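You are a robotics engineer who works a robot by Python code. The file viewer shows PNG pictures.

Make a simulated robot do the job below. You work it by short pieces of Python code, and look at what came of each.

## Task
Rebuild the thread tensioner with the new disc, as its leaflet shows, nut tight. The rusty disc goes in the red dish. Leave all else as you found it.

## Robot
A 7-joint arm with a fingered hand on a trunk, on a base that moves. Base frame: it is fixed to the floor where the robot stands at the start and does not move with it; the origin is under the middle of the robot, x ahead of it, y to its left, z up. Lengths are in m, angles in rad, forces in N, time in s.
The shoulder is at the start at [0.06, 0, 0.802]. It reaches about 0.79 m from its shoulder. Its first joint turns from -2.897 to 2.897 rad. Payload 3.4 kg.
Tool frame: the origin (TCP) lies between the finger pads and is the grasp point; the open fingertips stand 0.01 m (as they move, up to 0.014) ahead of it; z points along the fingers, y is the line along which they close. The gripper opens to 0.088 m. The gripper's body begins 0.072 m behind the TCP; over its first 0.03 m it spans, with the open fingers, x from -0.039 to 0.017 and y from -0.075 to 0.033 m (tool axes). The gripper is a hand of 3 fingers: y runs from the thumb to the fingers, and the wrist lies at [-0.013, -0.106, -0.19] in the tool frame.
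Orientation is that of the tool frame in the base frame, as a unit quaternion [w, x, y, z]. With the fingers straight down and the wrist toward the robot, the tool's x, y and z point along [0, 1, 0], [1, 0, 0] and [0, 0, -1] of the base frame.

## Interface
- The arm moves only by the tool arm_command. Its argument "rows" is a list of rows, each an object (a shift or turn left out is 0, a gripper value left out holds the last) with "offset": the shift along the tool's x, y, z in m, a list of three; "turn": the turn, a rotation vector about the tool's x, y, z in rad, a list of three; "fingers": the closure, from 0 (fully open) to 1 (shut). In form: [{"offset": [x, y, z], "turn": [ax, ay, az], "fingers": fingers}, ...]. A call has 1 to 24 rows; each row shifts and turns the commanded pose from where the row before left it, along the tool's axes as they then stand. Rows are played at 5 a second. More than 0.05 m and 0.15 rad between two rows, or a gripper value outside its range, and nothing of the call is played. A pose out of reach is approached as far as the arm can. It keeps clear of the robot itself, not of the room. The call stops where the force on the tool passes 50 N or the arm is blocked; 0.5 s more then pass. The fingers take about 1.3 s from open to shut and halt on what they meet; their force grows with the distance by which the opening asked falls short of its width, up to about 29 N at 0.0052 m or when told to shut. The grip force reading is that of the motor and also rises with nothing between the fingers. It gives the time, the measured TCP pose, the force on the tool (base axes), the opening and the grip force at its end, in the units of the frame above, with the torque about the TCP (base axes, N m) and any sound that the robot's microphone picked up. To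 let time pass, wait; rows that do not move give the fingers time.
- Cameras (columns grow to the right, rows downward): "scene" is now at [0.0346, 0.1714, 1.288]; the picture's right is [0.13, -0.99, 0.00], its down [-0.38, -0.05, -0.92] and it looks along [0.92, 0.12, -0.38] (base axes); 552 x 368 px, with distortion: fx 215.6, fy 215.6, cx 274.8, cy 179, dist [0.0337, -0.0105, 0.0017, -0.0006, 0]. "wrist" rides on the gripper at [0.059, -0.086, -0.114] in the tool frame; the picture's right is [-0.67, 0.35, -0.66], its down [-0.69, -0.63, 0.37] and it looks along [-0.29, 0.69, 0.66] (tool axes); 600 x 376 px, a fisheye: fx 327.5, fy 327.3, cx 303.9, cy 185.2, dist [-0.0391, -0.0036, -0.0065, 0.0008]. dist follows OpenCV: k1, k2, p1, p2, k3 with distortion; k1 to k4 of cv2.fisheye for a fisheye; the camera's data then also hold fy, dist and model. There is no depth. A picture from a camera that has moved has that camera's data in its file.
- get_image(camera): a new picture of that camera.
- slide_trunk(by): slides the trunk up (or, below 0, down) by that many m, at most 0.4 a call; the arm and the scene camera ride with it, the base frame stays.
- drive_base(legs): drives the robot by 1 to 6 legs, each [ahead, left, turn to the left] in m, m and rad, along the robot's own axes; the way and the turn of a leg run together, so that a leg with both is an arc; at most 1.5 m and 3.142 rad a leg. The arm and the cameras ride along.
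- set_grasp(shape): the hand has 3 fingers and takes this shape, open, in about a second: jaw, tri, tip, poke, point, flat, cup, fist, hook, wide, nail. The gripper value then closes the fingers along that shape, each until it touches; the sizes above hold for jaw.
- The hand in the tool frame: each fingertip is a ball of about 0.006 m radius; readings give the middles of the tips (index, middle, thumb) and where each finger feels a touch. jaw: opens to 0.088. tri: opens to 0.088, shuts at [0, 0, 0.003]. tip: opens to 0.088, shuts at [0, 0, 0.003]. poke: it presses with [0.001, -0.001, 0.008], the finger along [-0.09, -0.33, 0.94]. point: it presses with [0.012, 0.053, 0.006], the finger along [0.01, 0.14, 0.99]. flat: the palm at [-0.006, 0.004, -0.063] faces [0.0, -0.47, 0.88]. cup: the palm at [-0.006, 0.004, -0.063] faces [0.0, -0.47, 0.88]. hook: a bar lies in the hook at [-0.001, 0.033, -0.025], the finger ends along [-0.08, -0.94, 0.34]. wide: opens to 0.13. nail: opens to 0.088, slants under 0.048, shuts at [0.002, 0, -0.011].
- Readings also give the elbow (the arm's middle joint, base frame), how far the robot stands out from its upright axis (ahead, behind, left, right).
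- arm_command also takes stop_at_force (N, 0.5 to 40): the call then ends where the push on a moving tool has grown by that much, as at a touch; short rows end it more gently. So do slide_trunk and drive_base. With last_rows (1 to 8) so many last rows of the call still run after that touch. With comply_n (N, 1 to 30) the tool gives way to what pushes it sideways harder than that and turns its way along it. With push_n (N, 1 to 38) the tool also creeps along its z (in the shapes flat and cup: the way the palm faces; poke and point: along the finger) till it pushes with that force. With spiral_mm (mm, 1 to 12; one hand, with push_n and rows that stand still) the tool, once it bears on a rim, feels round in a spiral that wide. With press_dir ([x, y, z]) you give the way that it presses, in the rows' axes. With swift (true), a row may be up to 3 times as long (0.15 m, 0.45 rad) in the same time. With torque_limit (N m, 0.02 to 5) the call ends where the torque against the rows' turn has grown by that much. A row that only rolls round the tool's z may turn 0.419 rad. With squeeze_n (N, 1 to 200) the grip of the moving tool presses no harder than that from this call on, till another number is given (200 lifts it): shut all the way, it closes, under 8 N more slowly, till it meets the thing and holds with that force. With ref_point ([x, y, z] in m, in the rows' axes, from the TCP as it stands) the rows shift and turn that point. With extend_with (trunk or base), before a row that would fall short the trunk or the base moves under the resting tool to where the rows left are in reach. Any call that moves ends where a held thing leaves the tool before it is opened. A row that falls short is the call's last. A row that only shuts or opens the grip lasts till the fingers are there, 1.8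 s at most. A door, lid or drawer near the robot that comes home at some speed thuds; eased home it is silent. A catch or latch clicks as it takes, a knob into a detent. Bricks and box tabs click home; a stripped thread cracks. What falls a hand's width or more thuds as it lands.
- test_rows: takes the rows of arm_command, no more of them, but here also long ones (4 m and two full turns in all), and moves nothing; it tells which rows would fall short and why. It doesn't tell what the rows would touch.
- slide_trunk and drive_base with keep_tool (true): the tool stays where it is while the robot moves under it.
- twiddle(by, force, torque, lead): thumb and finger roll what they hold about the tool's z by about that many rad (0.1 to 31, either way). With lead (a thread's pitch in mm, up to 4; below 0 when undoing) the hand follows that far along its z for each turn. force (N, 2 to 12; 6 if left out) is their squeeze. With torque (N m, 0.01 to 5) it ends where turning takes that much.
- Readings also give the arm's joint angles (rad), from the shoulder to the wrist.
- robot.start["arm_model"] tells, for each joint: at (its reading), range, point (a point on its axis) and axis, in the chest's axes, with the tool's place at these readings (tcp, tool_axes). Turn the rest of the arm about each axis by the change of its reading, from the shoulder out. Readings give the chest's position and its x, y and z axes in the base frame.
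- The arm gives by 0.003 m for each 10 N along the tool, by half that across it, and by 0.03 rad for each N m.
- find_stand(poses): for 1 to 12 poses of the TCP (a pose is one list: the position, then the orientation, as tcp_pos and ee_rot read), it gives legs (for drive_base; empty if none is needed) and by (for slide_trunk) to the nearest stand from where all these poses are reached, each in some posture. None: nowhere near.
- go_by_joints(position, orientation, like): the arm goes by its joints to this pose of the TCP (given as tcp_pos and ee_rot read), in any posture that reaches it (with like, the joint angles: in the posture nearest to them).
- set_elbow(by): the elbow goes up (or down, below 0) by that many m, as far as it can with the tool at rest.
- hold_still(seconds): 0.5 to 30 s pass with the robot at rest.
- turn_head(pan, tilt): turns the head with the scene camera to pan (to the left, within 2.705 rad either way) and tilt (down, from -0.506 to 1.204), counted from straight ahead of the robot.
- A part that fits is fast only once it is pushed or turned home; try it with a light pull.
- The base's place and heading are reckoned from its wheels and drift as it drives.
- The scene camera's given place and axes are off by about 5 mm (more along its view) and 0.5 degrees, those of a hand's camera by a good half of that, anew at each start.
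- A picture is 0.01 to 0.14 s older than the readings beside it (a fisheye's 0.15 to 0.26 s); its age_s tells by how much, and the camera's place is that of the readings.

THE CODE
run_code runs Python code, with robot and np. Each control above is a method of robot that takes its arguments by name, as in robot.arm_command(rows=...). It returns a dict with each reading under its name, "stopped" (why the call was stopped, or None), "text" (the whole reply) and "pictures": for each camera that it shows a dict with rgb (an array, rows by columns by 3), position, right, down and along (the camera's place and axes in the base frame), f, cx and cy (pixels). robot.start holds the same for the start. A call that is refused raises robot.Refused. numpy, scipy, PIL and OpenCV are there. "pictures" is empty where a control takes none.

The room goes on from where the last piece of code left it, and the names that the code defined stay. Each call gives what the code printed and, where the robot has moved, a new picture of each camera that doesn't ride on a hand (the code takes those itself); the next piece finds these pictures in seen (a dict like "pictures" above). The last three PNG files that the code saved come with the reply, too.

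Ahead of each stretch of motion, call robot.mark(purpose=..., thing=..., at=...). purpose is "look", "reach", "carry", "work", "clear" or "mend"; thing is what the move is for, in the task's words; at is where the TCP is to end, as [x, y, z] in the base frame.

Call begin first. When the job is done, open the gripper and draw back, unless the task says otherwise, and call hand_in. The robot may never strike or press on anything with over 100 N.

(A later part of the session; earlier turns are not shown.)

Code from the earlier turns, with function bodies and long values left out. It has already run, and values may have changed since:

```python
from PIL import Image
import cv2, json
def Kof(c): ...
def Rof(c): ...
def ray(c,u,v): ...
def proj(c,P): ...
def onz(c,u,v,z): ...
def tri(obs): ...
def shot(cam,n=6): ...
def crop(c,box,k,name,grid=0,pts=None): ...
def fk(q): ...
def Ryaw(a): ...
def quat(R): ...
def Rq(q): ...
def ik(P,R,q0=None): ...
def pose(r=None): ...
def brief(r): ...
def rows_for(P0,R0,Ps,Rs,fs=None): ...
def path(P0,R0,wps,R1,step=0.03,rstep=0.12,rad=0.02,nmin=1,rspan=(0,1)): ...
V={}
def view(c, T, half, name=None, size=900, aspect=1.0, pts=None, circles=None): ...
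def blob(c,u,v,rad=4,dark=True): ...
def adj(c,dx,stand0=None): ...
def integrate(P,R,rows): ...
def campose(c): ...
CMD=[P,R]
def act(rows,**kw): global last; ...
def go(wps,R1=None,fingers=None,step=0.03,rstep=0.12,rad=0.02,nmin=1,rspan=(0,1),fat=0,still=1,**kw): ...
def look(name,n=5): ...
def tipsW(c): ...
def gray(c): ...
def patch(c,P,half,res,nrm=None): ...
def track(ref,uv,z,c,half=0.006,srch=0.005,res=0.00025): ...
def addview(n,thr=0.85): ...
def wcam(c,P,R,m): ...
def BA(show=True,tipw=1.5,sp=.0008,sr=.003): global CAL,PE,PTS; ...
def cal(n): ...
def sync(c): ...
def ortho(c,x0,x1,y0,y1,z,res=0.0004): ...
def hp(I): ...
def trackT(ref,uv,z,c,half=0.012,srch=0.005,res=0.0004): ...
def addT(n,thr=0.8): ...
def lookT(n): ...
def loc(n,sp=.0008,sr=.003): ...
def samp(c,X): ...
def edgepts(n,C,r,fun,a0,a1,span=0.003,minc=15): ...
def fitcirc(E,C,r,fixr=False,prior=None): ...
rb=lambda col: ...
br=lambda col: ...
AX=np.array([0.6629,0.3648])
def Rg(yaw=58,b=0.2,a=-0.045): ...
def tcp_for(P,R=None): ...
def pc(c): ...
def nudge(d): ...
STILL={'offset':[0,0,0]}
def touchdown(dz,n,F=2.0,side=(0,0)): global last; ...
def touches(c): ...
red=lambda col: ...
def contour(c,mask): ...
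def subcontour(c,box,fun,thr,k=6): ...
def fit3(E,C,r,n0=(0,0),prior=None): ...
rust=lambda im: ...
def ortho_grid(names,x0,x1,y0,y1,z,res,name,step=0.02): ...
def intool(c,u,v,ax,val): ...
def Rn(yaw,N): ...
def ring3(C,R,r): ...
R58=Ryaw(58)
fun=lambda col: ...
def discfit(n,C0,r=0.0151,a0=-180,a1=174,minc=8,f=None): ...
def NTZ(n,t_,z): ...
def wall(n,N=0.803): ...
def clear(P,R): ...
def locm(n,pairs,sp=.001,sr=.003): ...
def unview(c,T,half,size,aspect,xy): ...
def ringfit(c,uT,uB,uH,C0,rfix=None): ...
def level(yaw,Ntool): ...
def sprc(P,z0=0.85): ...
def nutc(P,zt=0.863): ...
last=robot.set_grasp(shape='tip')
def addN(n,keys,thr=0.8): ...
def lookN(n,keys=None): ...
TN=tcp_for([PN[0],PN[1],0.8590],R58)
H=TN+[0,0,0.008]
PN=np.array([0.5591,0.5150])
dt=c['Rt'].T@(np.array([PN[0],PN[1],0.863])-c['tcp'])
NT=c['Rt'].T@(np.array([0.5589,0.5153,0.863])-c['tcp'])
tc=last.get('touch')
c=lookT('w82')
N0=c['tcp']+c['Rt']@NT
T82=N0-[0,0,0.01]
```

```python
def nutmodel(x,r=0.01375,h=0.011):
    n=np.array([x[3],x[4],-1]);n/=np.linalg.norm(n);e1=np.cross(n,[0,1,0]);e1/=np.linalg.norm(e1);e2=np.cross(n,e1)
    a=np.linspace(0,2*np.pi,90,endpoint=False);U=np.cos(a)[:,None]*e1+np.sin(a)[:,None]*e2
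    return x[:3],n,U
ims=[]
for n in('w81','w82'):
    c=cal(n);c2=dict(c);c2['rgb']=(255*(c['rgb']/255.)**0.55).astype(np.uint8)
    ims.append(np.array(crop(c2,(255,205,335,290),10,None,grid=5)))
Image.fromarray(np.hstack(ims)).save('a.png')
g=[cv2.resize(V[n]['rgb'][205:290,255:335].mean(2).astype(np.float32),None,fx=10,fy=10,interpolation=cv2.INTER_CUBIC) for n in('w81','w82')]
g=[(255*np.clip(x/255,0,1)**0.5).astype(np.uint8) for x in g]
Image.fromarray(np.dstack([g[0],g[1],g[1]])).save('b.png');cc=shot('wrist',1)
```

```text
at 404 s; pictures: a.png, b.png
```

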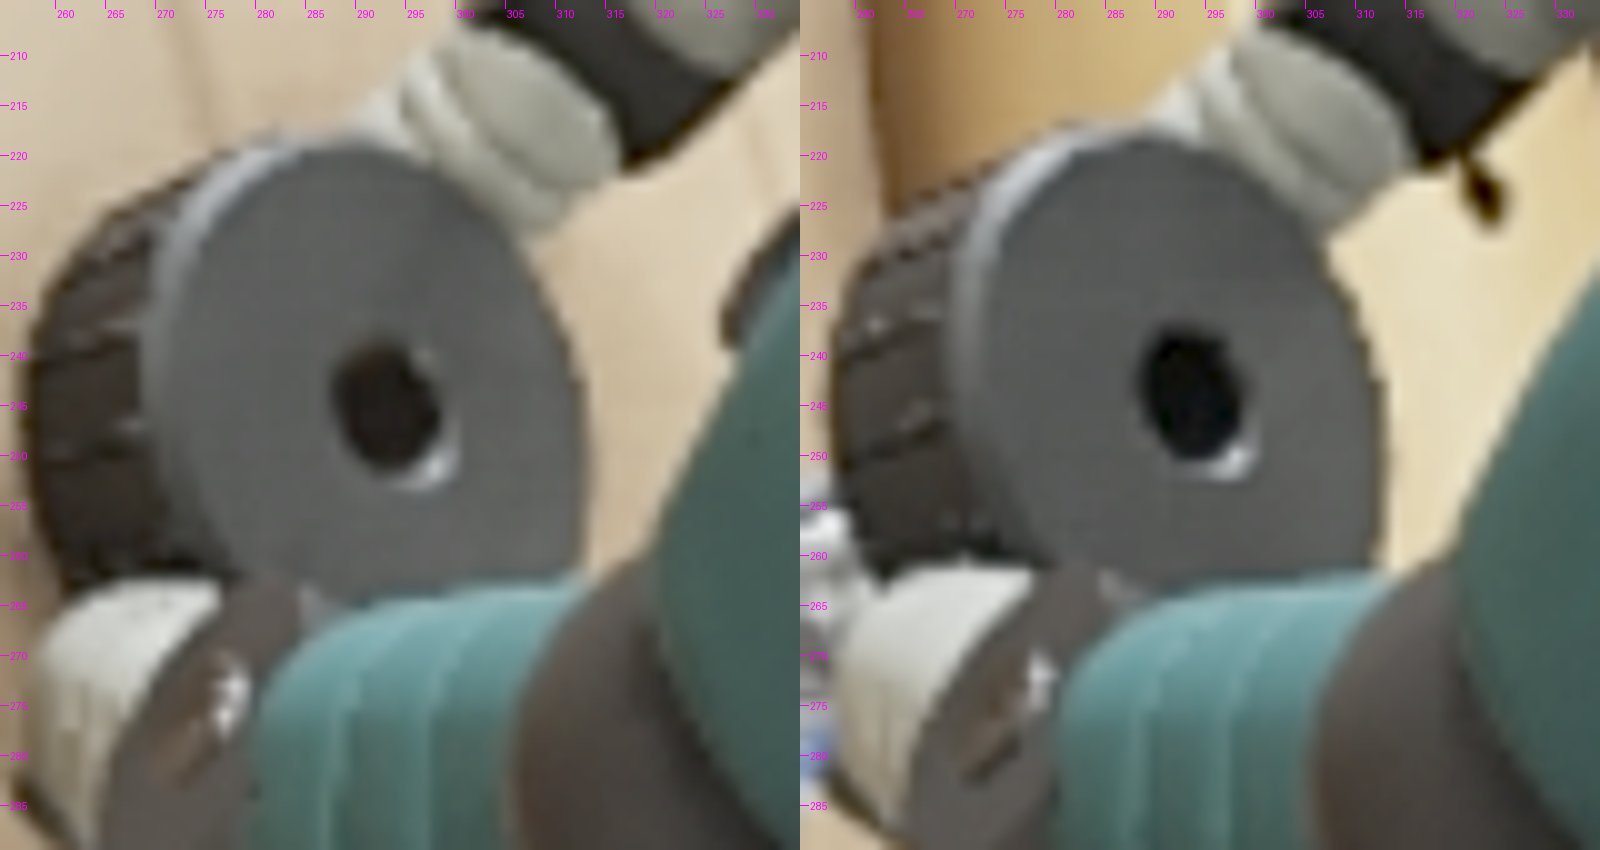

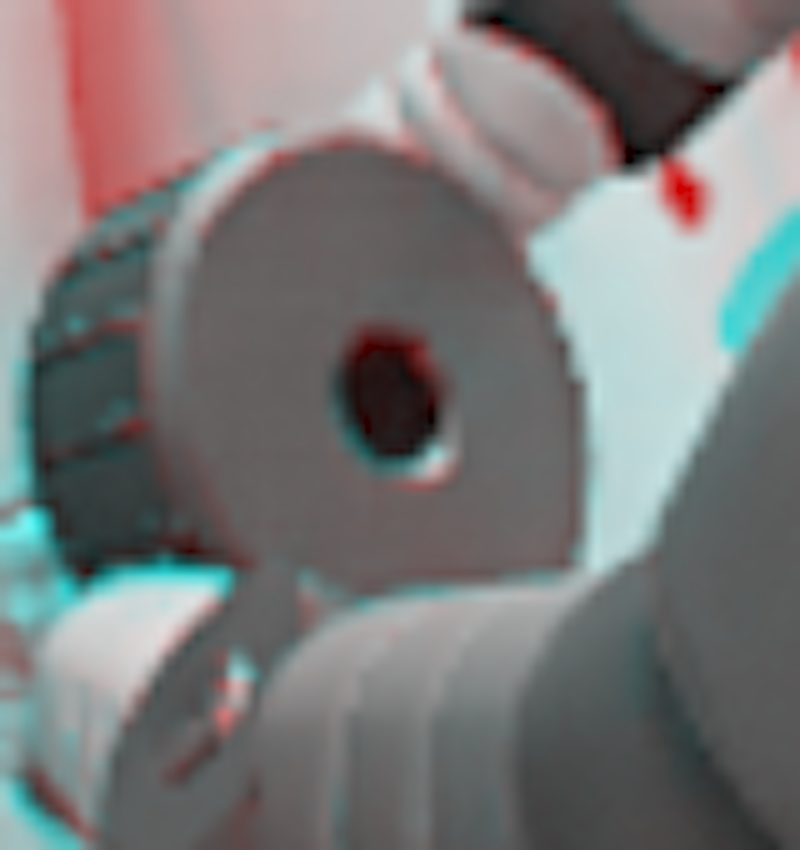

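```python
c=cal('w82')
NT2=NT+intool(c,293.7,244.1,2,-0.0026)-intool(c,293.2,245.3,2,-0.0026);NB=NT2+np.array([0.00026,-0.00037,0.013]);print(NT2,NB)
B0=c['tcp']+c['Rt']@NB;d=np.array([AX[0],AX[1],0.9362])-B0;print(B0,d)
d[:2]*=0.75
act([nudge([d[0]*0.5,d[1]*0.5,d[2]*0.4]),nudge([d[0]*0.5,d[1]*0.5,d[2]*0.35]),nudge([0,0,d[2]*0.25]),STILL,STILL])
c=lookT('w83')
B0=c['tcp']+c['Rt']@NB;print('nut bottom',B0,B0[:2]-AX[:2])
N0=c['tcp']+c['Rt']@NT2
view(c,N0-[0,0,0.01],0.026,'a.png',800,1.3,pts=[[*AX[:2],0.9345]],circles=nutc(N0,N0[2])+[([*AX[:2],0.9345],0.003)])
```

```text
[ 0.0005 -0.0009 -0.0025] [ 0.0008 -0.0013  0.0105]
[0.6622 0.3672 0.9416] [ 0.0007 -0.0024 -0.0054]
t 405.1 tcp [0.6641 0.3646 0.9444] yaw 58.1 z [ 0.0038 -0.0011 -1.    ] F [0.2, -0.8, 0.8] M [-0.01, -0.01, 0.04] w 0.0217 gf 7.8 stopped None
   tips [[-0.0004, 0.0161, 0.0046], [-0.0072, -0.0038, -0.0492], [-0.0001, -0.0192, 0.0023]] {'mean force': [-0.02, -0.17, -0.03], 'touch': [[0.0002, 0.0123, 0.0041], None, [-0.0007, -0.0138, 0.0017]], "joints allow a turn about the tool's z of": [1.92, -1.047]}
w83 cam tcp [0.6645 0.3655 0.9455] [ 0.0035 -0.0009 -1.    ] yaw 58.2 cmd [0.6646 0.3641 0.9441]
w83 {'scrL': 0.97, 'earRF': 0.99, 'earRB': 0.99, 'earLB': 0.99, 'mat': 0.98}
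w83 {'j0': 0.97, 'j1': 0.94, 'j2': 0.95, 'j3': 0.96, 'j4': 0.98}
  true [0.6648 0.3651 0.9452] [ 0.004  0.    -1.   ]
nut bottom [0.6636 0.3645 0.9347] [ 0.0007 -0.0003]
at 405 s; pictures: scene, a.png
```

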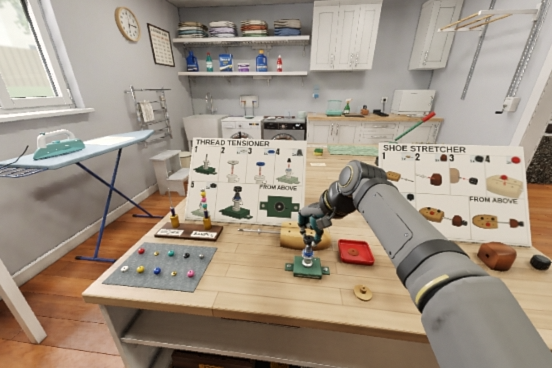

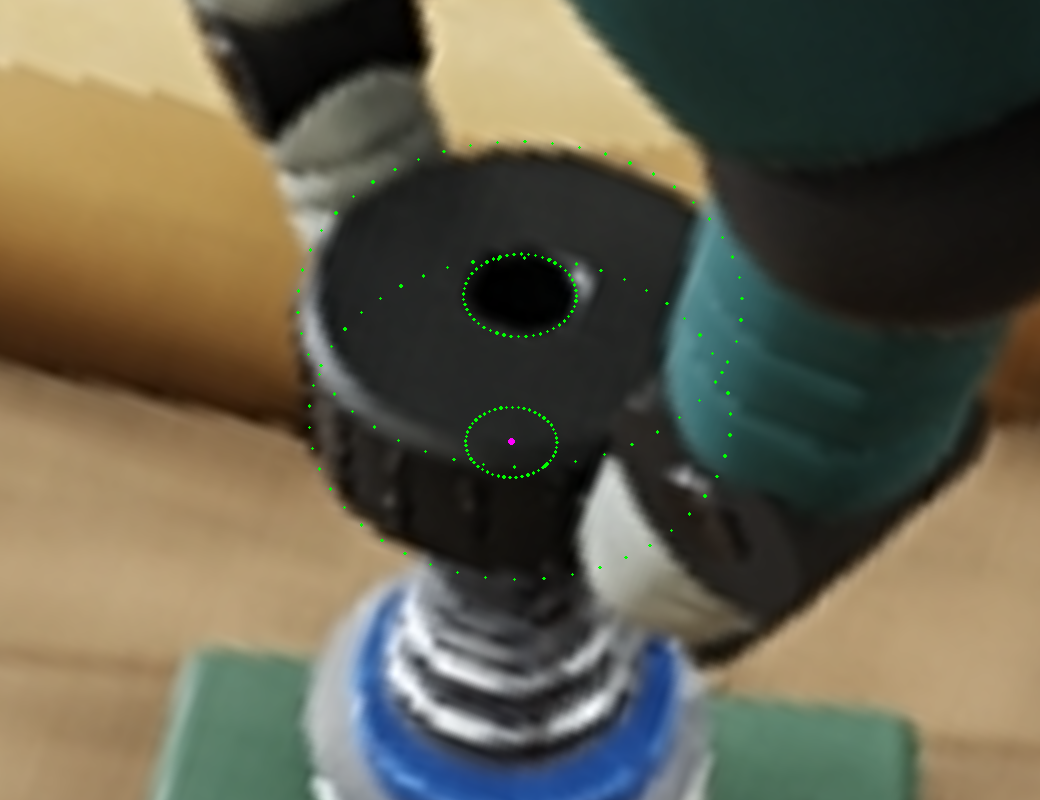

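```python
act([nudge([-0.0005,0.0002,-0.0003]),STILL,STILL,STILL,STILL],push_n=3)
c=lookT('w84')
B0=c['tcp']+c['Rt']@NB;print('nut bottom',B0,B0[:2]-AX[:2])
N0=c['tcp']+c['Rt']@NT2;print('top',N0)
view(c,N0-[0,0,0.01],0.026,'a.png',800,1.3,pts=[[*AX[:2],0.9345]],circles=nutc(N0,N0[2])+[([*AX[:2],0.9345],0.003)])
```

```text
t 406.5 tcp [0.6639 0.3656 0.9395] yaw 58.2 z [ 0.0044  0.0008 -1.    ] F [0.5, 2.8, 3.5] M [-0.01, 0.0, 0.04] w 0.0222 gf 7.7 stopped None
   tips [[0.0004, 0.015, 0.0032], [-0.0066, -0.0023, -0.05], [0.0014, -0.0169, 0.0019]] {'mean force': [0.28, 2.19, 1.0], 'touch': [[-0.0004, 0.0108, 0.0028], None, [0.0002, -0.0163, 0.0018]], "joints allow a turn about the tool's z of": [1.92, -1.047]}
clock: 406.5
tcp_pos: [0.6639, 0.3656, 0.9395]
ee_rot: [0.002, 0.274, 0.962, 0.001]
force: [0.5, 2.8, 3.5]
mean force: [0.28, 2.19, 1.0]
moment: [-0.01, 0.0, 0.04]
gripper_width: 0.0222
grip_force: 7.7
shape: tip
fingertips: [[0.0004, 0.015, 0.0032], [-0.0066, -0.0023, -0.05], [0.0014, -0.0169, 0.0019]]
touch: [[-0.0004, 0.0108, 0.0028], -, [0.0002, -0.0163, 0.0018]]
joint angles: [-0.017, 0.065, 0.176, 1.393, 0.33, 1.127, -0.585]
elbow: [0.3502, 0.1276, 1.0612]
joints allow a turn about the tool's z of: [1.92, -1.047]
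trunk travel left (down, up): [-0.275, 0.315]
robot x, y, heading: [0.2497, 0.0838, 0.296]
stands out: [0.519, 0.255, 0.279, 0.255]
chest position: [0.2466, 0.0877, 0.8018]
chest axes: [[0.9563, 0.2922, 0.0005], [-0.2922, 0.9563, -0.0009], [-0.0007, 0.0008, 1.0]]
head pan, tilt: [0.129, 0.393]
w84 cam tcp [0.6655 0.3667 0.9413] [ 0.005  0.001 -1.   ] yaw 58.1 cmd [0.6639 0.3656 0.9395]
w84 {'scrL': 0.97, 'earRF': 0.99, 'earRB': 0.97, 'earLB': 0.99, 'mat': 0.99}
w84 {'j0': 0.96, 'j1': 0.95, 'j2': 0.95, 'j3': 0.96, 'j4': 0.98}
  true [0.6648 0.3664 0.9406] [ 0.005   0.0017 -1.    ]
nut bottom [0.6635 0.3658 0.9301] [0.0006 0.001 ]
top [0.6638 0.3659 0.9431]
at 406 s; pictures: scene, a.png
```

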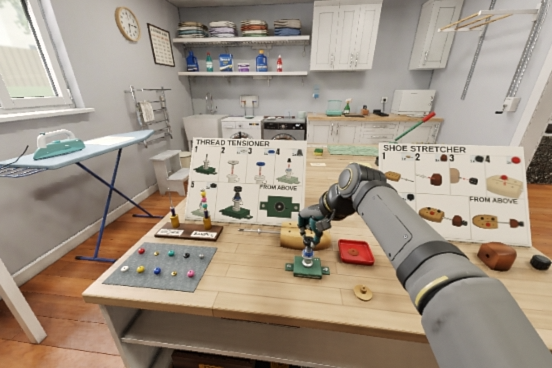

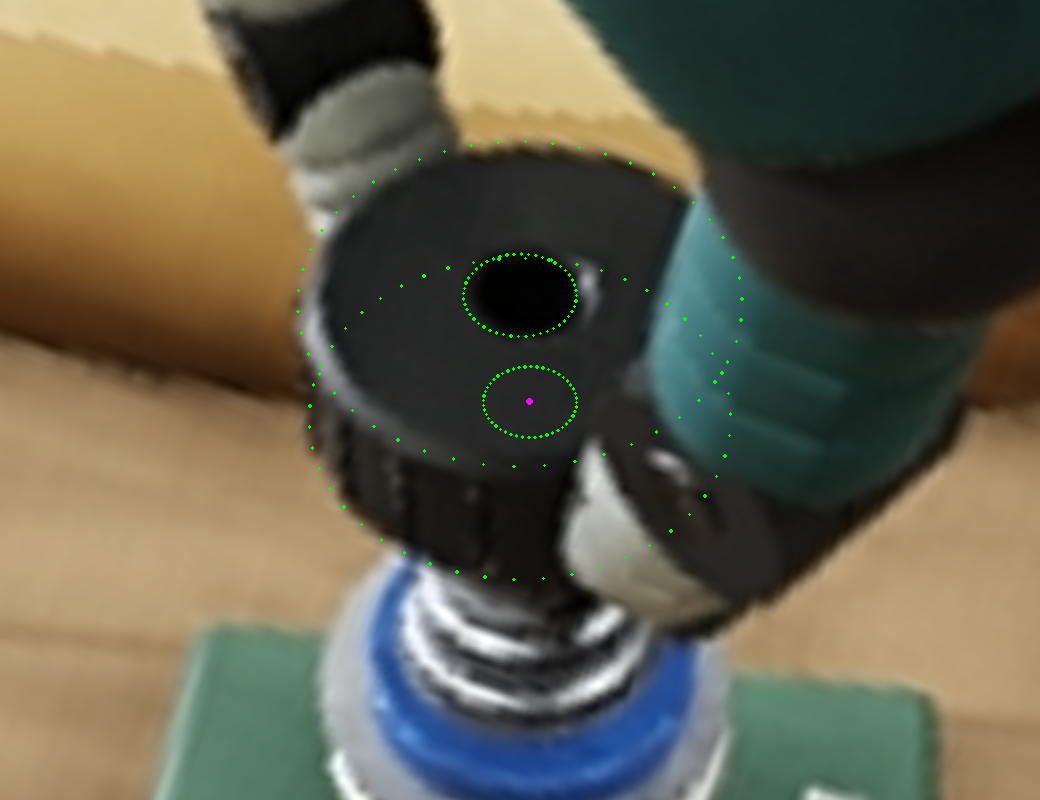

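```python
robot.mark(purpose='work',thing='nut',at=[0.6639,0.3659,0.9365])
r=robot.twiddle(by=8.4,force=8,lead=1.0,torque=0.15);last=r;print(r['text']);CMD[:]=pose(r)
def nuttop(n):
    c=cal(n);best=None
    g=c['rgb'].astype(float).mean(2)
    zs=np.arange(0.936,0.949,0.0001);sc=[]
    a=np.linspace(0,2*np.pi,36,endpoint=False);U=np.stack([np.cos(a),np.sin(a),0*a],1)
    from scipy.ndimage import map_coordinates as mc
    for z in zs:
        C=np.array([AX[0],AX[1],z]);i=proj(c,C+0.0026*U);o=proj(c,C+0.0048*U)
        sc.append(np.median(mc(g,o.T[::-1],order=1))-np.mean(mc(g,i.T[::-1],order=1)))
    sc=np.array(sc);w=np.clip(sc-0.75*sc.max(),0,None);return float((zs*w).sum()/w.sum()),float(sc.max())
c=lookT('w85');z,s=nuttop('w85');print('nut top',z,s,'ref: w3',nuttop('w3'),'w4',nuttop('w4'),'w84',nuttop('w84'))
print('axis in tool',c['Rt'].T@(np.array([AX[0],AX[1],z])-c['tcp']))
view(c,[*AX[:2],0.932],0.028,'a.png',800,1.3,circles=nutc(AX,z))
```

```text
clock: 432.8
tcp_pos: [0.6659, 0.3647, 0.9372]
ee_rot: [0.001, 0.276, 0.961, 0.0]
force: [0.2, -0.2, -0.3]
moment: [0.01, 0.02, -0.01]
gripper_width: 0.0308
grip_force: 0.0
shape: tip
fingertips: [[0.0039, 0.0193, 0.0032], [-0.0065, -0.0021, -0.0441], [-0.005, -0.0213, 0.0017]]
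joint angles: [-0.017, 0.061, 0.176, 1.403, 0.33, 1.121, -0.588]
elbow: [0.3502, 0.1276, 1.0612]
trunk travel left (down, up): [-0.275, 0.315]
robot x, y, heading: [0.2497, 0.0837, 0.296]
stands out: [0.519, 0.255, 0.279, 0.255]
chest position: [0.2467, 0.0874, 0.8017]
chest axes: [[0.9564, 0.2922, 0.0004], [-0.2922, 0.9564, -0.0006], [-0.0006, 0.0005, 1.0]]
head pan, tilt: [0.129, 0.393]
fingers rolled: 8.378
strokes: 13
w85 cam tcp [0.665  0.3654 0.9377] [ 0.0015 -0.0016 -1.    ] yaw 58.2 cmd [0.6659 0.3647 0.9372]
w85 {'scrL': 0.98, 'earRF': 0.99, 'earRB': 0.99, 'earLB': 0.99}
w85 {'j0': 0.96, 'j1': 0.96, 'j2': 0.95, 'j3': 0.96, 'j4': 0.98}
  true [0.665  0.3653 0.9373] [ 0.0022 -0.0004 -1.    ]
nut top 0.9427828491391202 36.88798331455845 ref: w3 (0.9405246820819381, 49.67187531748198) w4 (0.9405654654759633, 41.41292725782577) w84 (0.9445313138311471, 34.22117354839564)
axis in tool [ 0.0015 -0.0016 -0.0054]
at 433 s; pictures: scene, a.png
```

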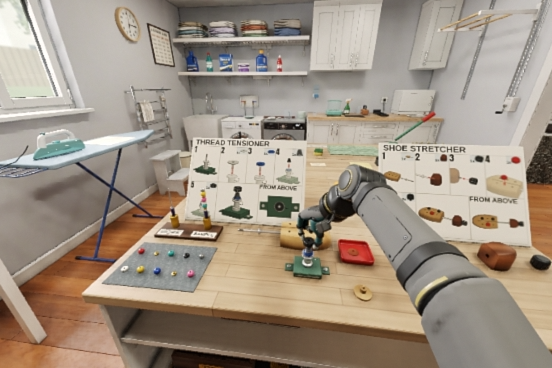

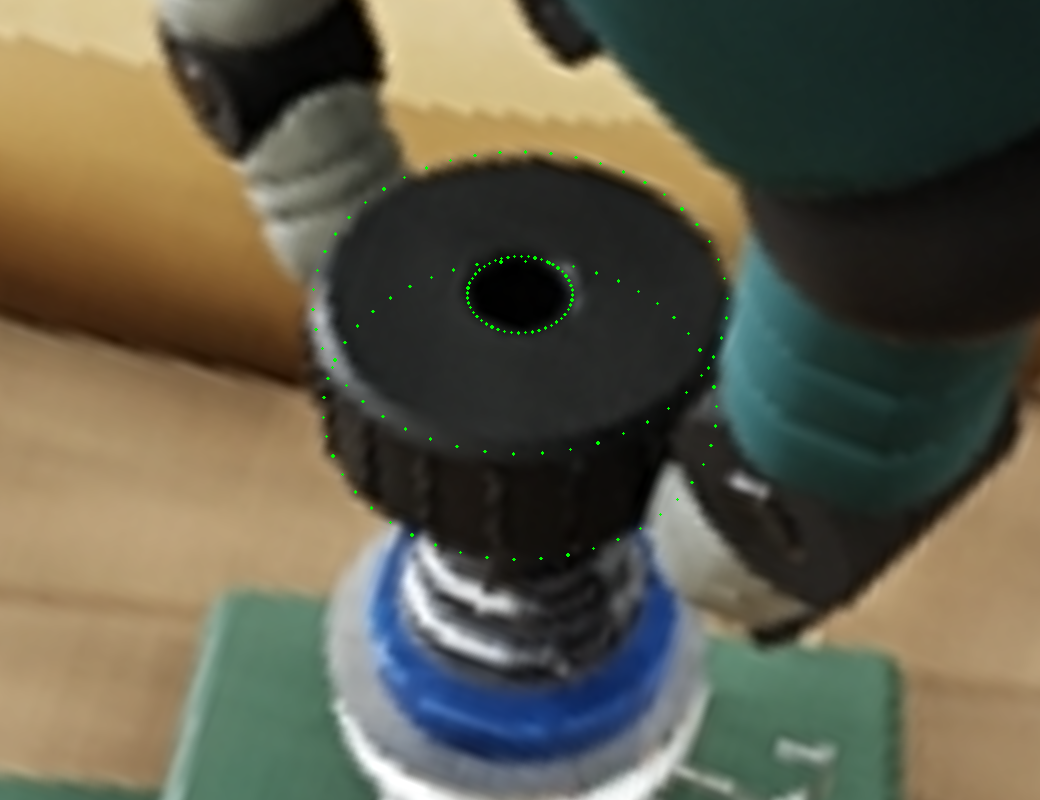

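```python
act([{'offset':[0.0011,-0.0002,-0.0024]},STILL])
r=robot.twiddle(by=19,force=8,lead=1.0,torque=0.15);last=r;print(r['text']);CMD[:]=pose(r)
c=lookT('w86');z,s=nuttop('w86');print('nut top',z,s)
print('axis in tool',c['Rt'].T@(np.array([AX[0],AX[1],z])-c['tcp']))
view(c,[*AX[:2],0.932],0.028,'a.png',800,1.3,circles=nutc(AX,z))
```

```text
t 433.6 tcp [0.6645 0.3653 0.9379] yaw 58.0 z [ 0.0019 -0.0006 -1.    ] F [-0.5, -0.8, 0.0] M [-0.04, 0.01, 0.01] w 0.028 gf 0.0 stopped None
   tips [[-0.0003, 0.0194, 0.0027], [-0.0076, -0.0031, -0.0403], [-0.0007, -0.0205, 0.003]] {"joints allow a turn about the tool's z of": [1.92, -1.047]}
clock: 494.2
tcp_pos: [0.6644, 0.3659, 0.9369]
ee_rot: [0.002, 0.692, 0.722, -0.002]
force: [0.7, -0.9, -0.3]
mean force: [0.21, 0.08, -0.64]
moment: [-0.02, 0.01, 0.05]
gripper_width: 0.0326
grip_force: 0.1
shape: tip
fingertips: [[-0.0001, 0.0226, 0.0024], [-0.0076, -0.0031, -0.0403], [0.0009, -0.0228, 0.0021]]
joint angles: [-0.18, 0.052, 0.305, 1.417, -0.468, 1.203, 0.798]
elbow: [0.345, 0.1326, 1.0601]
trunk travel left (down, up): [-0.275, 0.315]
robot x, y, heading: [0.2497, 0.0837, 0.296]
stands out: [0.523, 0.255, 0.279, 0.255]
chest position: [0.2466, 0.0875, 0.8017]
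chest axes: [[0.9564, 0.2922, 0.0004], [-0.2922, 0.9564, -0.0008], [-0.0006, 0.0006, 1.0]]
head pan, tilt: [0.129, 0.393]
fingers rolled: 14.713
strokes: 23
stopped: the twist at the wrist rose to the torque asked for
w86 cam tcp [0.6632 0.3664 0.9374] [ 0.0018 -0.0034 -1.    ] yaw 2.5 cmd [0.6644 0.3659 0.9369]
w86 {'scrL': 0.91, 'earRF': 0.96, 'earLB': 0.94, 'h2': 0.95, 'h3': 0.98, 'h5': 0.99}
w86 {'j0': 0.95}
  true [0.6637 0.366  0.9369] [ 0.0013 -0.0038 -1.    ]
nut top 0.9400305383213805 31.50419325524136
axis in tool [-0.0011 -0.0009 -0.0031]
at 494 s; pictures: scene, a.png
```

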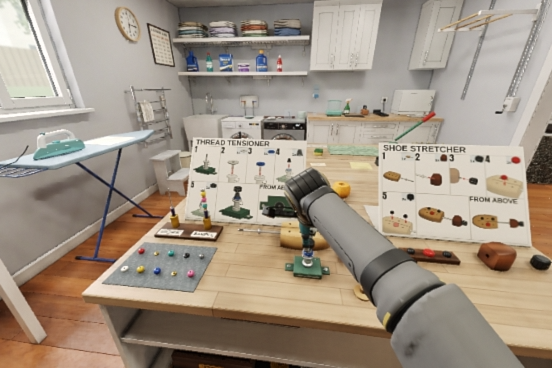

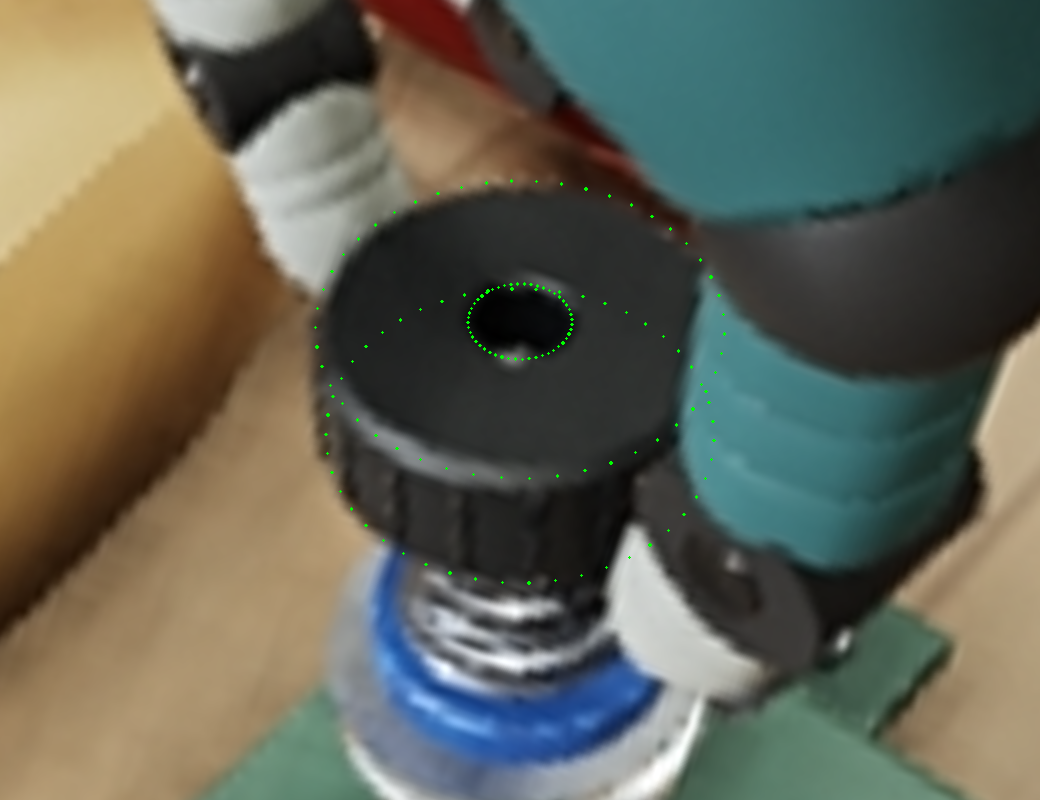

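```python
act([{'offset':[-0.0011,0,0]},{'offset':[0,0,0],'fingers':1.0},STILL],squeeze_n=16)
ca=lookT('w87');m0=last['moment']
rows=[{'offset':[0,0,0],'turn':[0,0,0.04]}]*16
r=robot.arm_command(rows=rows,torque_limit=0.22,ref_point=[0.0002,-0.0012,0]);last=r;CMD[:]=pose(r);brief(r);print(r['text'])
cb=lookT('w88');print(nuttop('w88'))
def unroll(n,z=0.9403):
    c=cal(n);A,Z=np.meshgrid(np.radians(np.linspace(90,250,1280)),np.linspace(z+0.001,z-0.013,200))
    P=np.stack([AX[0]+0.0138*np.cos(A),AX[1]+0.0138*np.sin(A),Z],-1)
    uv=proj(c,P.reshape(-1,3)).reshape(200,1280,2).astype(np.float32)
    im=cv2.remap(c['rgb'],uv[...,0],uv[...,1],cv2.INTER_CUBIC);return (255*np.clip(im/120.,0,1)**0.7).astype(np.uint8)
Image.fromarray(np.vstack([unroll(n) for n in('w86','w87','w88')])).save('a.png')
```

```text
t 495.9 tcp [0.6636 0.3647 0.9362] yaw 2.4 z [ 0.0001 -0.0057 -1.    ] F [0.0, 1.4, 0.6] M [0.0, 0.0, 0.03] w 0.0221 gf 7.5 stopped None
   tips [[-0.0002, 0.0172, 0.0028], [-0.0072, -0.0026, -0.0473], [-0.0001, -0.0189, 0.0018]] {'mean force': [0.02, 0.9, 0.35], 'touch': [[-0.0014, 0.0136, 0.0025], None, [0.0, -0.0147, 0.0021]], "joints allow a turn about the tool's z of": [1.047, -2.094]}
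w87 cam tcp [0.6632 0.3639 0.9366] [ 0.0018 -0.0031 -1.    ] yaw 2.4 cmd [0.6644 0.3648 0.9369]
w87 {'scrL': 0.91, 'earRF': 0.94, 'earLB': 0.96, 'h2': 0.94, 'h3': 0.97, 'h5': 0.98}
w87 {'j0': 0.96}
  true [0.6636 0.3652 0.9364] [ 0.0019 -0.0031 -1.    ]
t 500.8 tcp [0.6631 0.365  0.9348] yaw -26.4 z [ 0.0059 -0.0057 -1.    ] F [0.2, -0.9, 0.7] M [0.01, -0.04, 0.22] w 0.0211 gf 15.6 stopped stopped in row 14: the torque grew by the amount asked; the commanded pose is now the measured one
   tips [[-0.0005, 0.0159, 0.0033], [-0.0068, -0.0016, -0.0493], [-0.0011, -0.0179, 0.0023]] {'touch': [[0.0, 0.0129, 0.003], None, [0.0003, -0.0142, 0.0024]], "joints allow a turn about the tool's z of": [0.524, -2.618], 'stopped in row 14': 'the torque grew by the amount asked; the commanded pose is now the measured one'}
clock: 500.8
tcp_pos: [0.6631, 0.365, 0.9348]
ee_rot: [0.004, 0.85, 0.527, 0.001]
force: [0.2, -0.9, 0.7]
moment: [0.01, -0.04, 0.22]
gripper_width: 0.0211
grip_force: 15.6
shape: tip
fingertips: [[-0.0005, 0.0159, 0.0033], [-0.0068, -0.0016, -0.0493], [-0.0011, -0.0179, 0.0023]]
touch: [[0.0, 0.0129, 0.003], -, [0.0003, -0.0142, 0.0024]]
joint angles: [-0.311, 0.225, 0.309, 1.218, -0.703, 1.553, 1.321]
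elbow: [0.3722, 0.1643, 1.0509]
joints allow a turn about the tool's z of: [0.524, -2.618]
trunk travel left (down, up): [-0.275, 0.315]
robot x, y, heading: [0.2497, 0.0837, 0.296]
stands out: [0.515, 0.255, 0.279, 0.255]
chest position: [0.2466, 0.0874, 0.8018]
chest axes: [[0.9564, 0.2922, 0.0005], [-0.2922, 0.9564, -0.0006], [-0.0007, 0.0005, 1.0]]
head pan, tilt: [0.129, 0.393]
stopped in row 14: the torque grew by the amount asked; the commanded pose is now the measured one
w88 cam tcp [0.6628 0.3642 0.9375] [ 0.0066 -0.0006 -1.    ] yaw -26.4 cmd [0.6631 0.365  0.9348]
w88 {'earLB': 0.89, 'h2': 0.94, 'h3': 0.98, 'h5': 0.97}
w88 {}
  true [0.6644 0.364  0.9363] [ 0.0072 -0.0042 -1.    ]
(0.9412178464750213, 32.029882053332386)
at 501 s; pictures: scene, a.png
```

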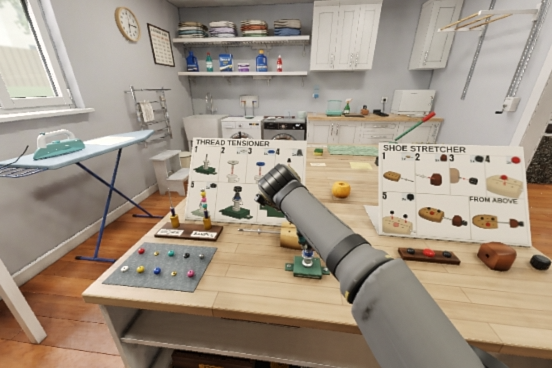

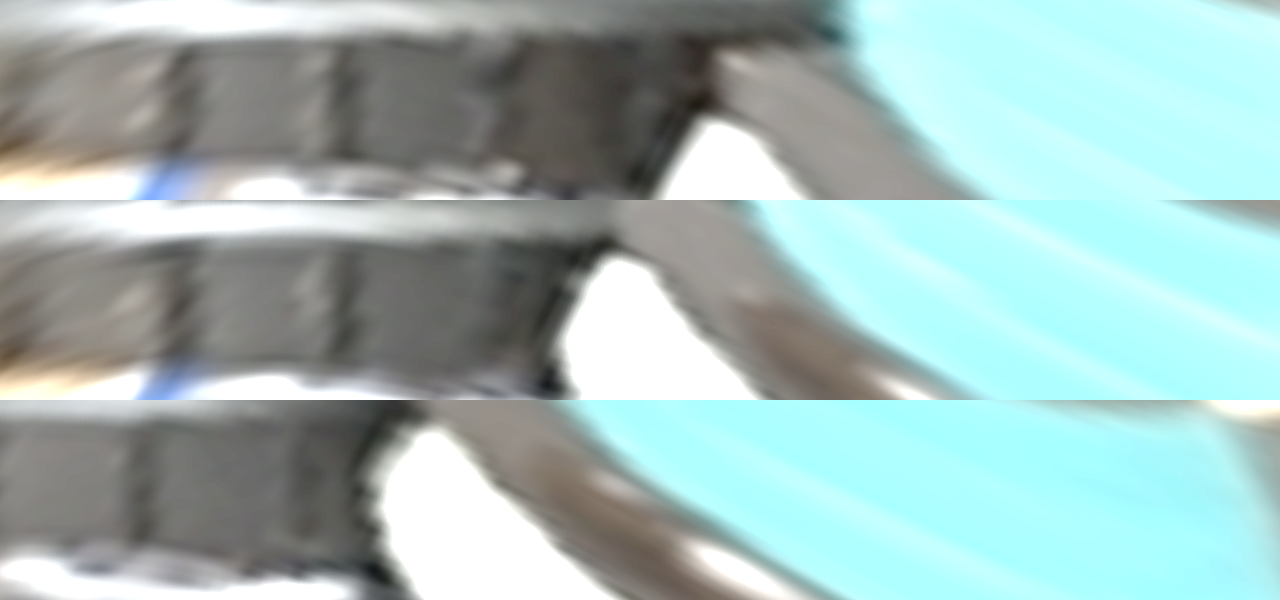

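```python
c9=look('w89')
ims=[]
for n in('w86','w87','w88','w89'):
    c=V[n];c2=dict(c);c2['rgb']=(255*np.clip(c['rgb']/140.,0,1)**0.7).astype(np.uint8)
    ims.append(np.array(crop(c2,(250,210,325,275),10,None,grid=5)))
Image.fromarray(np.vstack([np.hstack(ims[:2]),np.hstack(ims[2:])])).save('a.png')
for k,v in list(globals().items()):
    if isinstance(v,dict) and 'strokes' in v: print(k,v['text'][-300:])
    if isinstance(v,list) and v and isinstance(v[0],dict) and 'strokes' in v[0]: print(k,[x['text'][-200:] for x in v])
```

```text
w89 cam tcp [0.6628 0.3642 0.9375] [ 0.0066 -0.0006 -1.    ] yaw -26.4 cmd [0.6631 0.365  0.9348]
at 501 s; pictures: a.png
```

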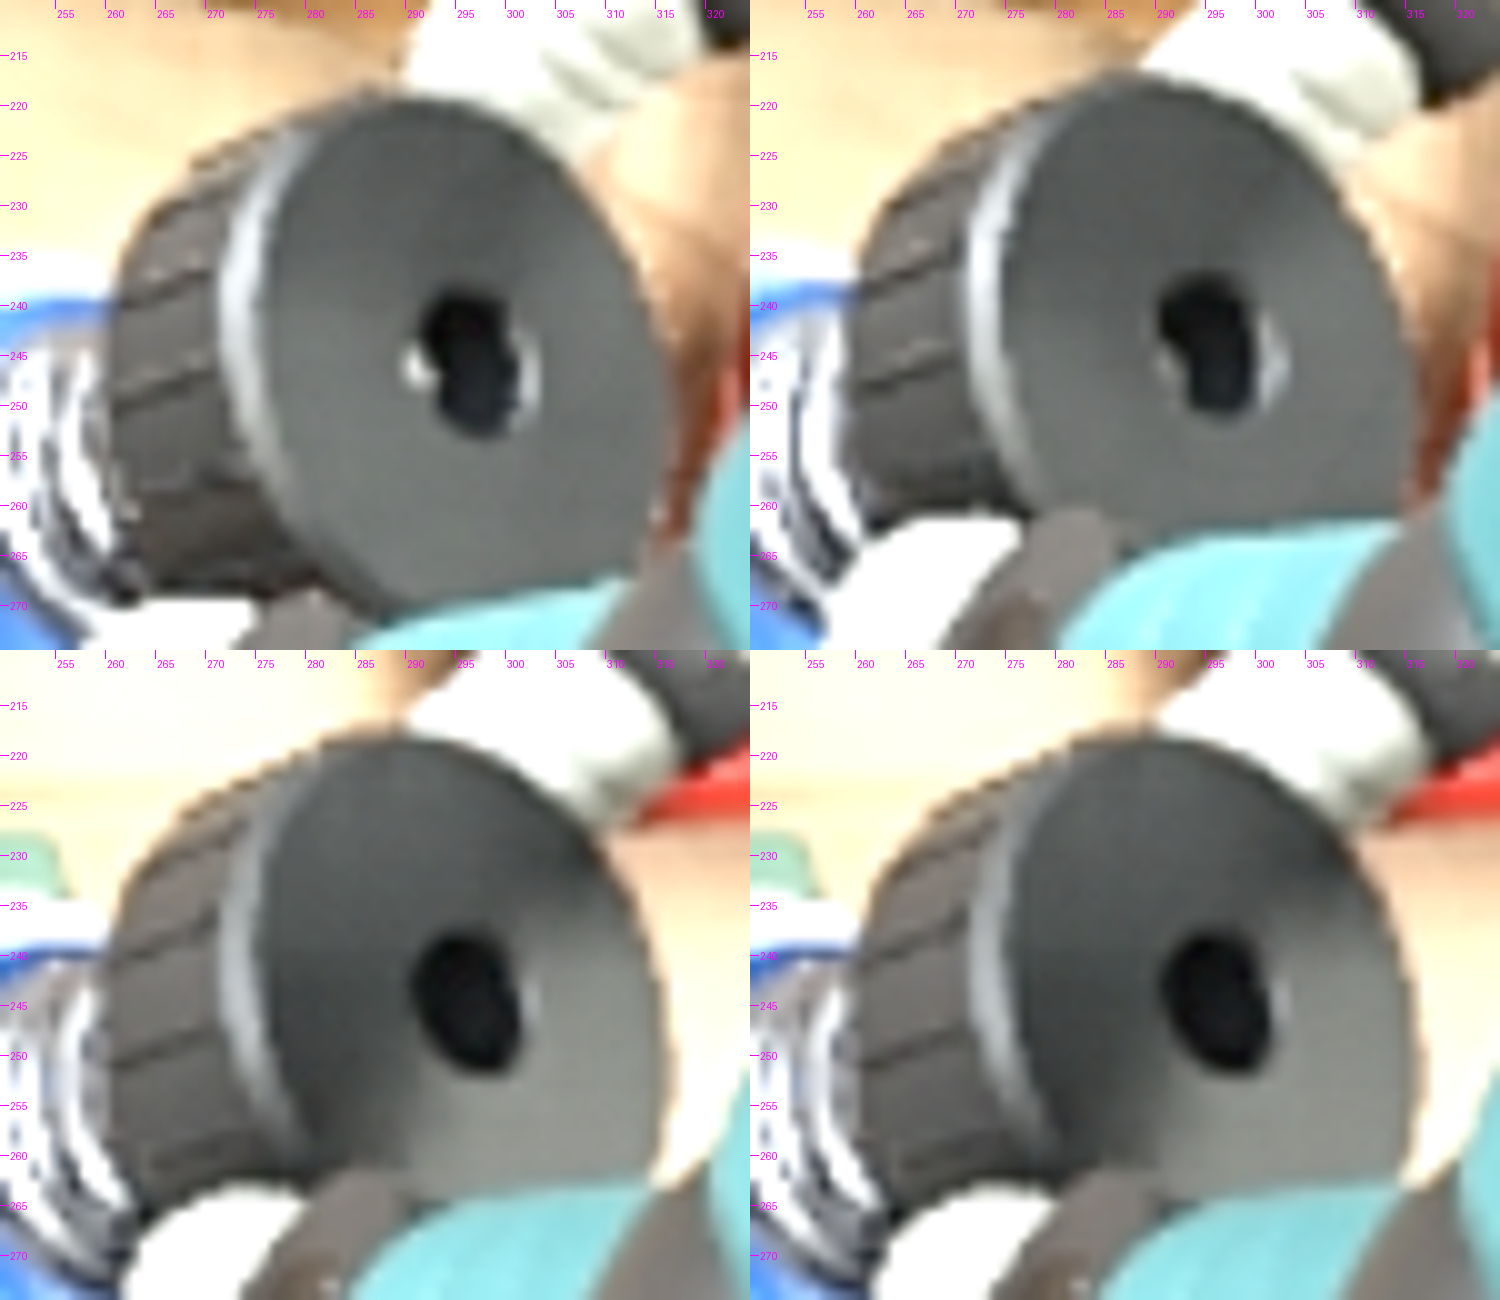

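```python
robot.mark(purpose='clear',thing='nut',at=[0.56,0.30,1.06])
act([{'offset':[0,0,0],'fingers':0.55}])
P0=CMD[0].copy()
go([P0+[0,0,0.045],[0.62,0.34,1.03],[0.56,0.30,1.06]],Ryaw(17),fingers=0.0,fat=0.35,step=0.015,rad=0.025,rspan=(0.25,1),still=2)
c=look('w90');addview('w90',0.75);addT('w90',0.75);loc('w90');c=cal('w90');print(nuttop('w90'))
ims=[view(c,[*AX[:2],0.905],0.06,None,700,1.0),view(cal('w1'),[*AX[:2],0.905],0.06,None,700,1.0)]
Image.fromarray(np.hstack([np.array(i) for i in ims])).save('a.png')
s9=shot('scene',3)
a=np.array(crop(s9,(100,190,552,320),3,None));b=np.array(crop(V['s1'],(100,190,552,320),3,None))
Image.fromarray(np.vstack([b,a])).save('b.png')
Image.fromarray(c['rgb']).resize((1200,752),Image.BICUBIC).save('c.png')
```

```text
t 502.2 tcp [0.6634 0.3653 0.9344] yaw -26.8 z [ 0.0066 -0.003  -1.    ] F [-0.2, 0.4, -0.1] M [0.0, 0.01, 0.01] w 0.0395 gf 0.1 stopped None
   tips [[0.0003, 0.0261, 0.003], [-0.0066, -0.0033, -0.0417], [0.0004, -0.0267, 0.0022]] {'mean force': [0.02, -0.24, 0.51], "joints allow a turn about the tool's z of": [0.524, -2.618]}
t 506.0 tcp [0.5601 0.3    1.0623] yaw 16.8 z [ 0.0008  0.0044 -1.    ] F [0.0, 0.3, 0.4] M [0.01, -0.01, -0.03] w 0.0795 gf 0.0 stopped None
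   tips [[-0.0003, 0.0465, 0.0023], [-0.0074, -0.0034, -0.0405], [-0.0003, -0.0502, 0.0014]] {'mean force': [-0.12, -0.02, -0.42], "joints allow a turn about the tool's z of": [0.873, -1.571]}
w90 cam tcp [0.5607 0.3003 1.0612] [-0.0014  0.0044 -1.    ] yaw 17.0 cmd [0.56 0.3  1.06]
w90 {'scrL': 0.93, 'earRF': 0.95, 'earRB': 0.98, 'earLB': 0.98, 'h2': 0.94, 'h3': 0.97, 'h5': 0.98, 'mat': 0.95}
w90 {'j0': 0.97, 'j1': 0.96, 'j2': 0.97, 'j3': 0.97, 'j4': 0.98}
(0.939698454196518, 34.37138926827511)
at 508 s; pictures: scene, a.png, b.png, c.png
```

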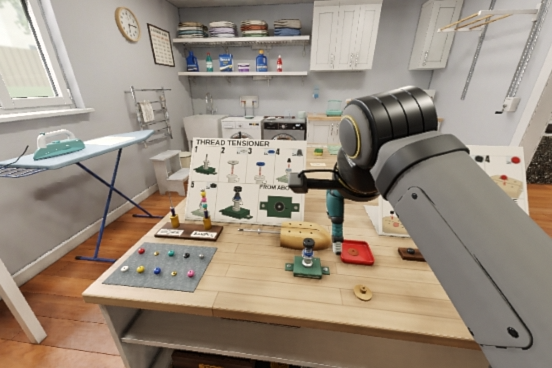

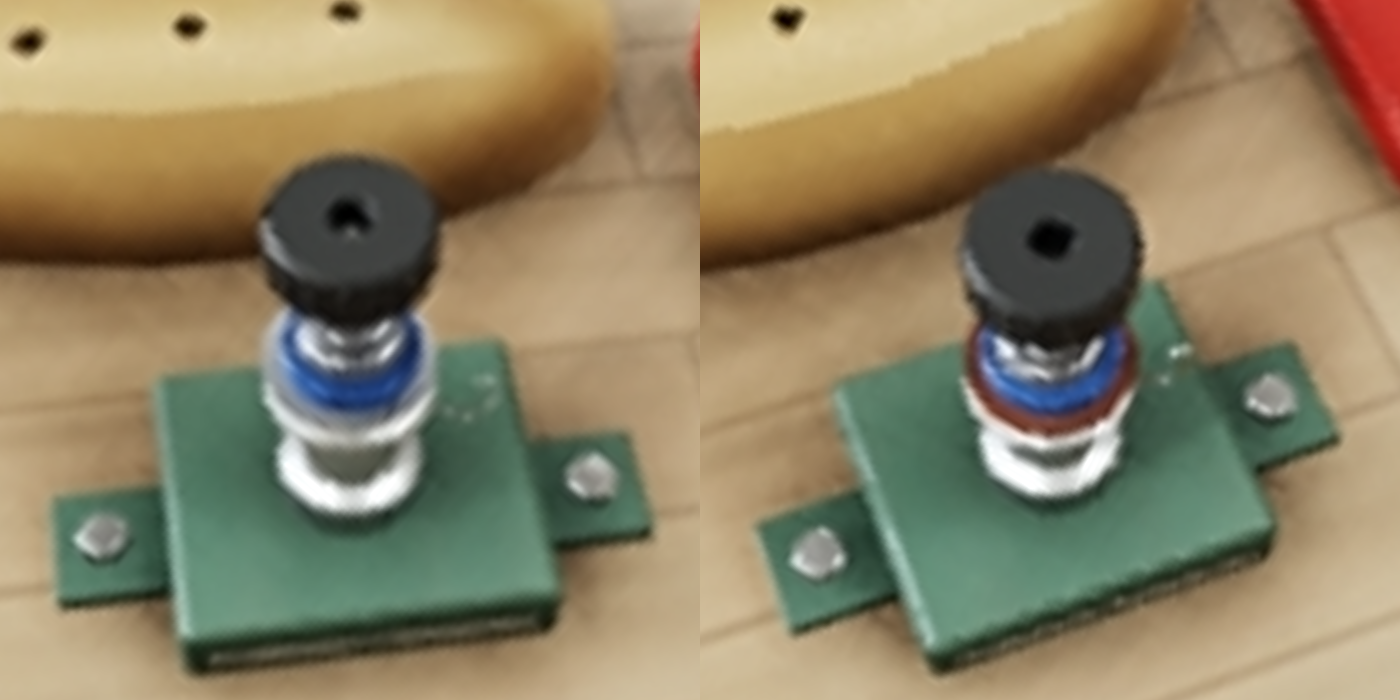

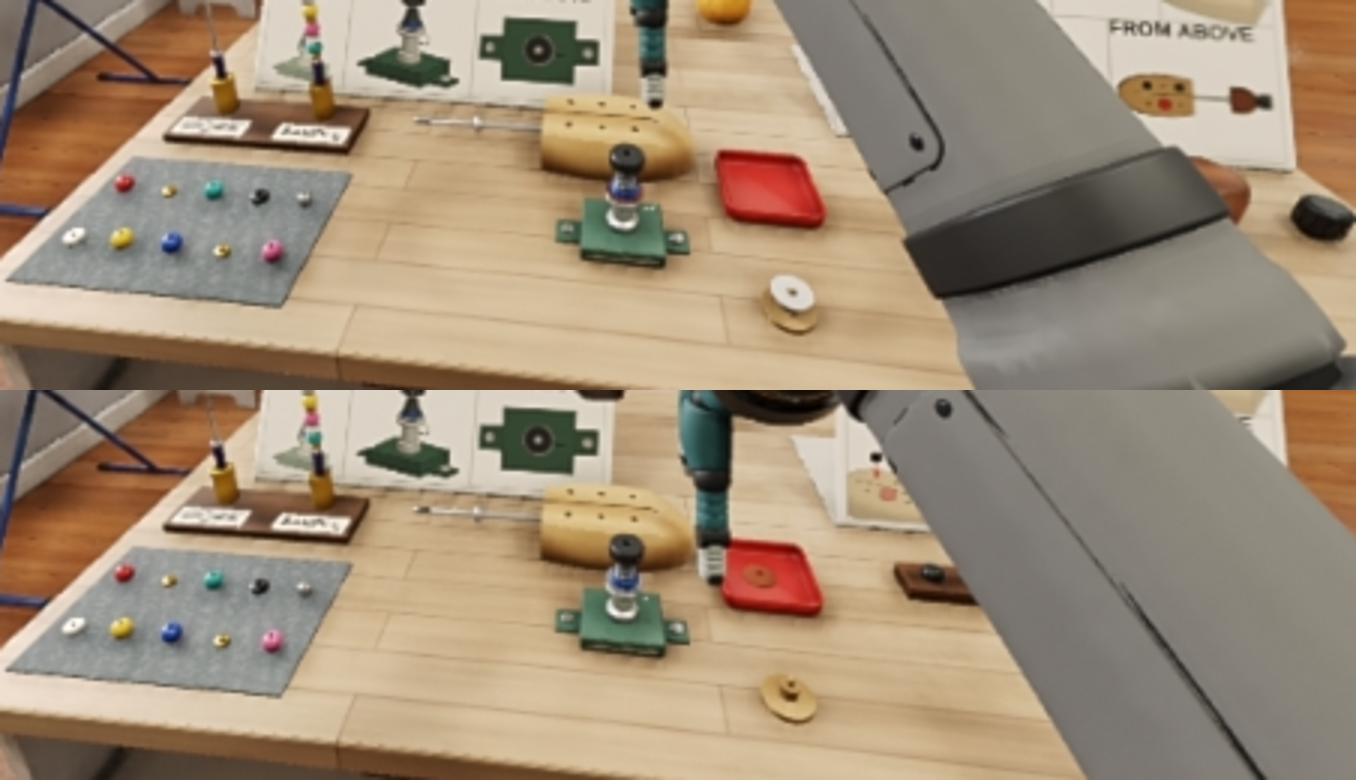

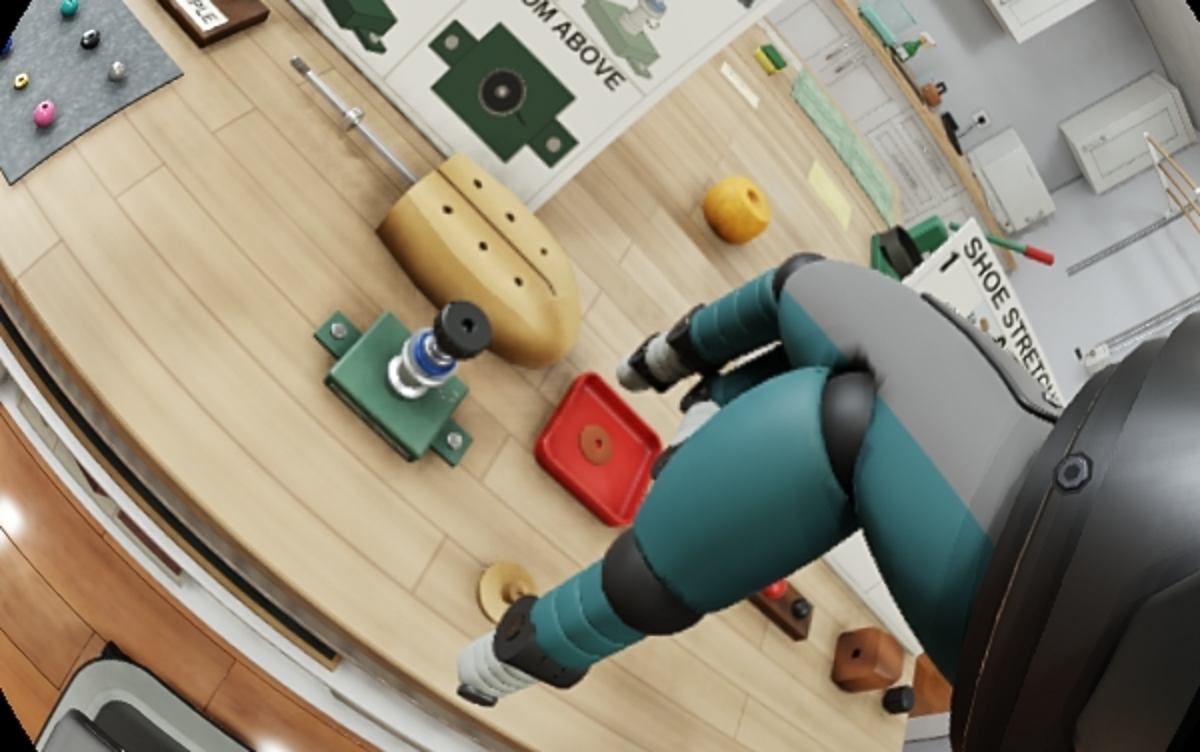

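```python
ims=[np.array(view(cal(n),PTS['lfscr']+np.array([-0.02,0.09,0.05]),0.10,None,700,1.5)) for n in('w70','w78')]
Image.fromarray(np.vstack(ims)).save('a.png')
ims=[np.array(view(cal(n),[*AX[:2],0.908],0.04,None,600,0.8)) for n in('w61','w78','w90')]
Image.fromarray(np.hstack(ims)).save('b.png');cc=shot('wrist',1)
```

```text
at 510 s; pictures: a.png, b.png
```

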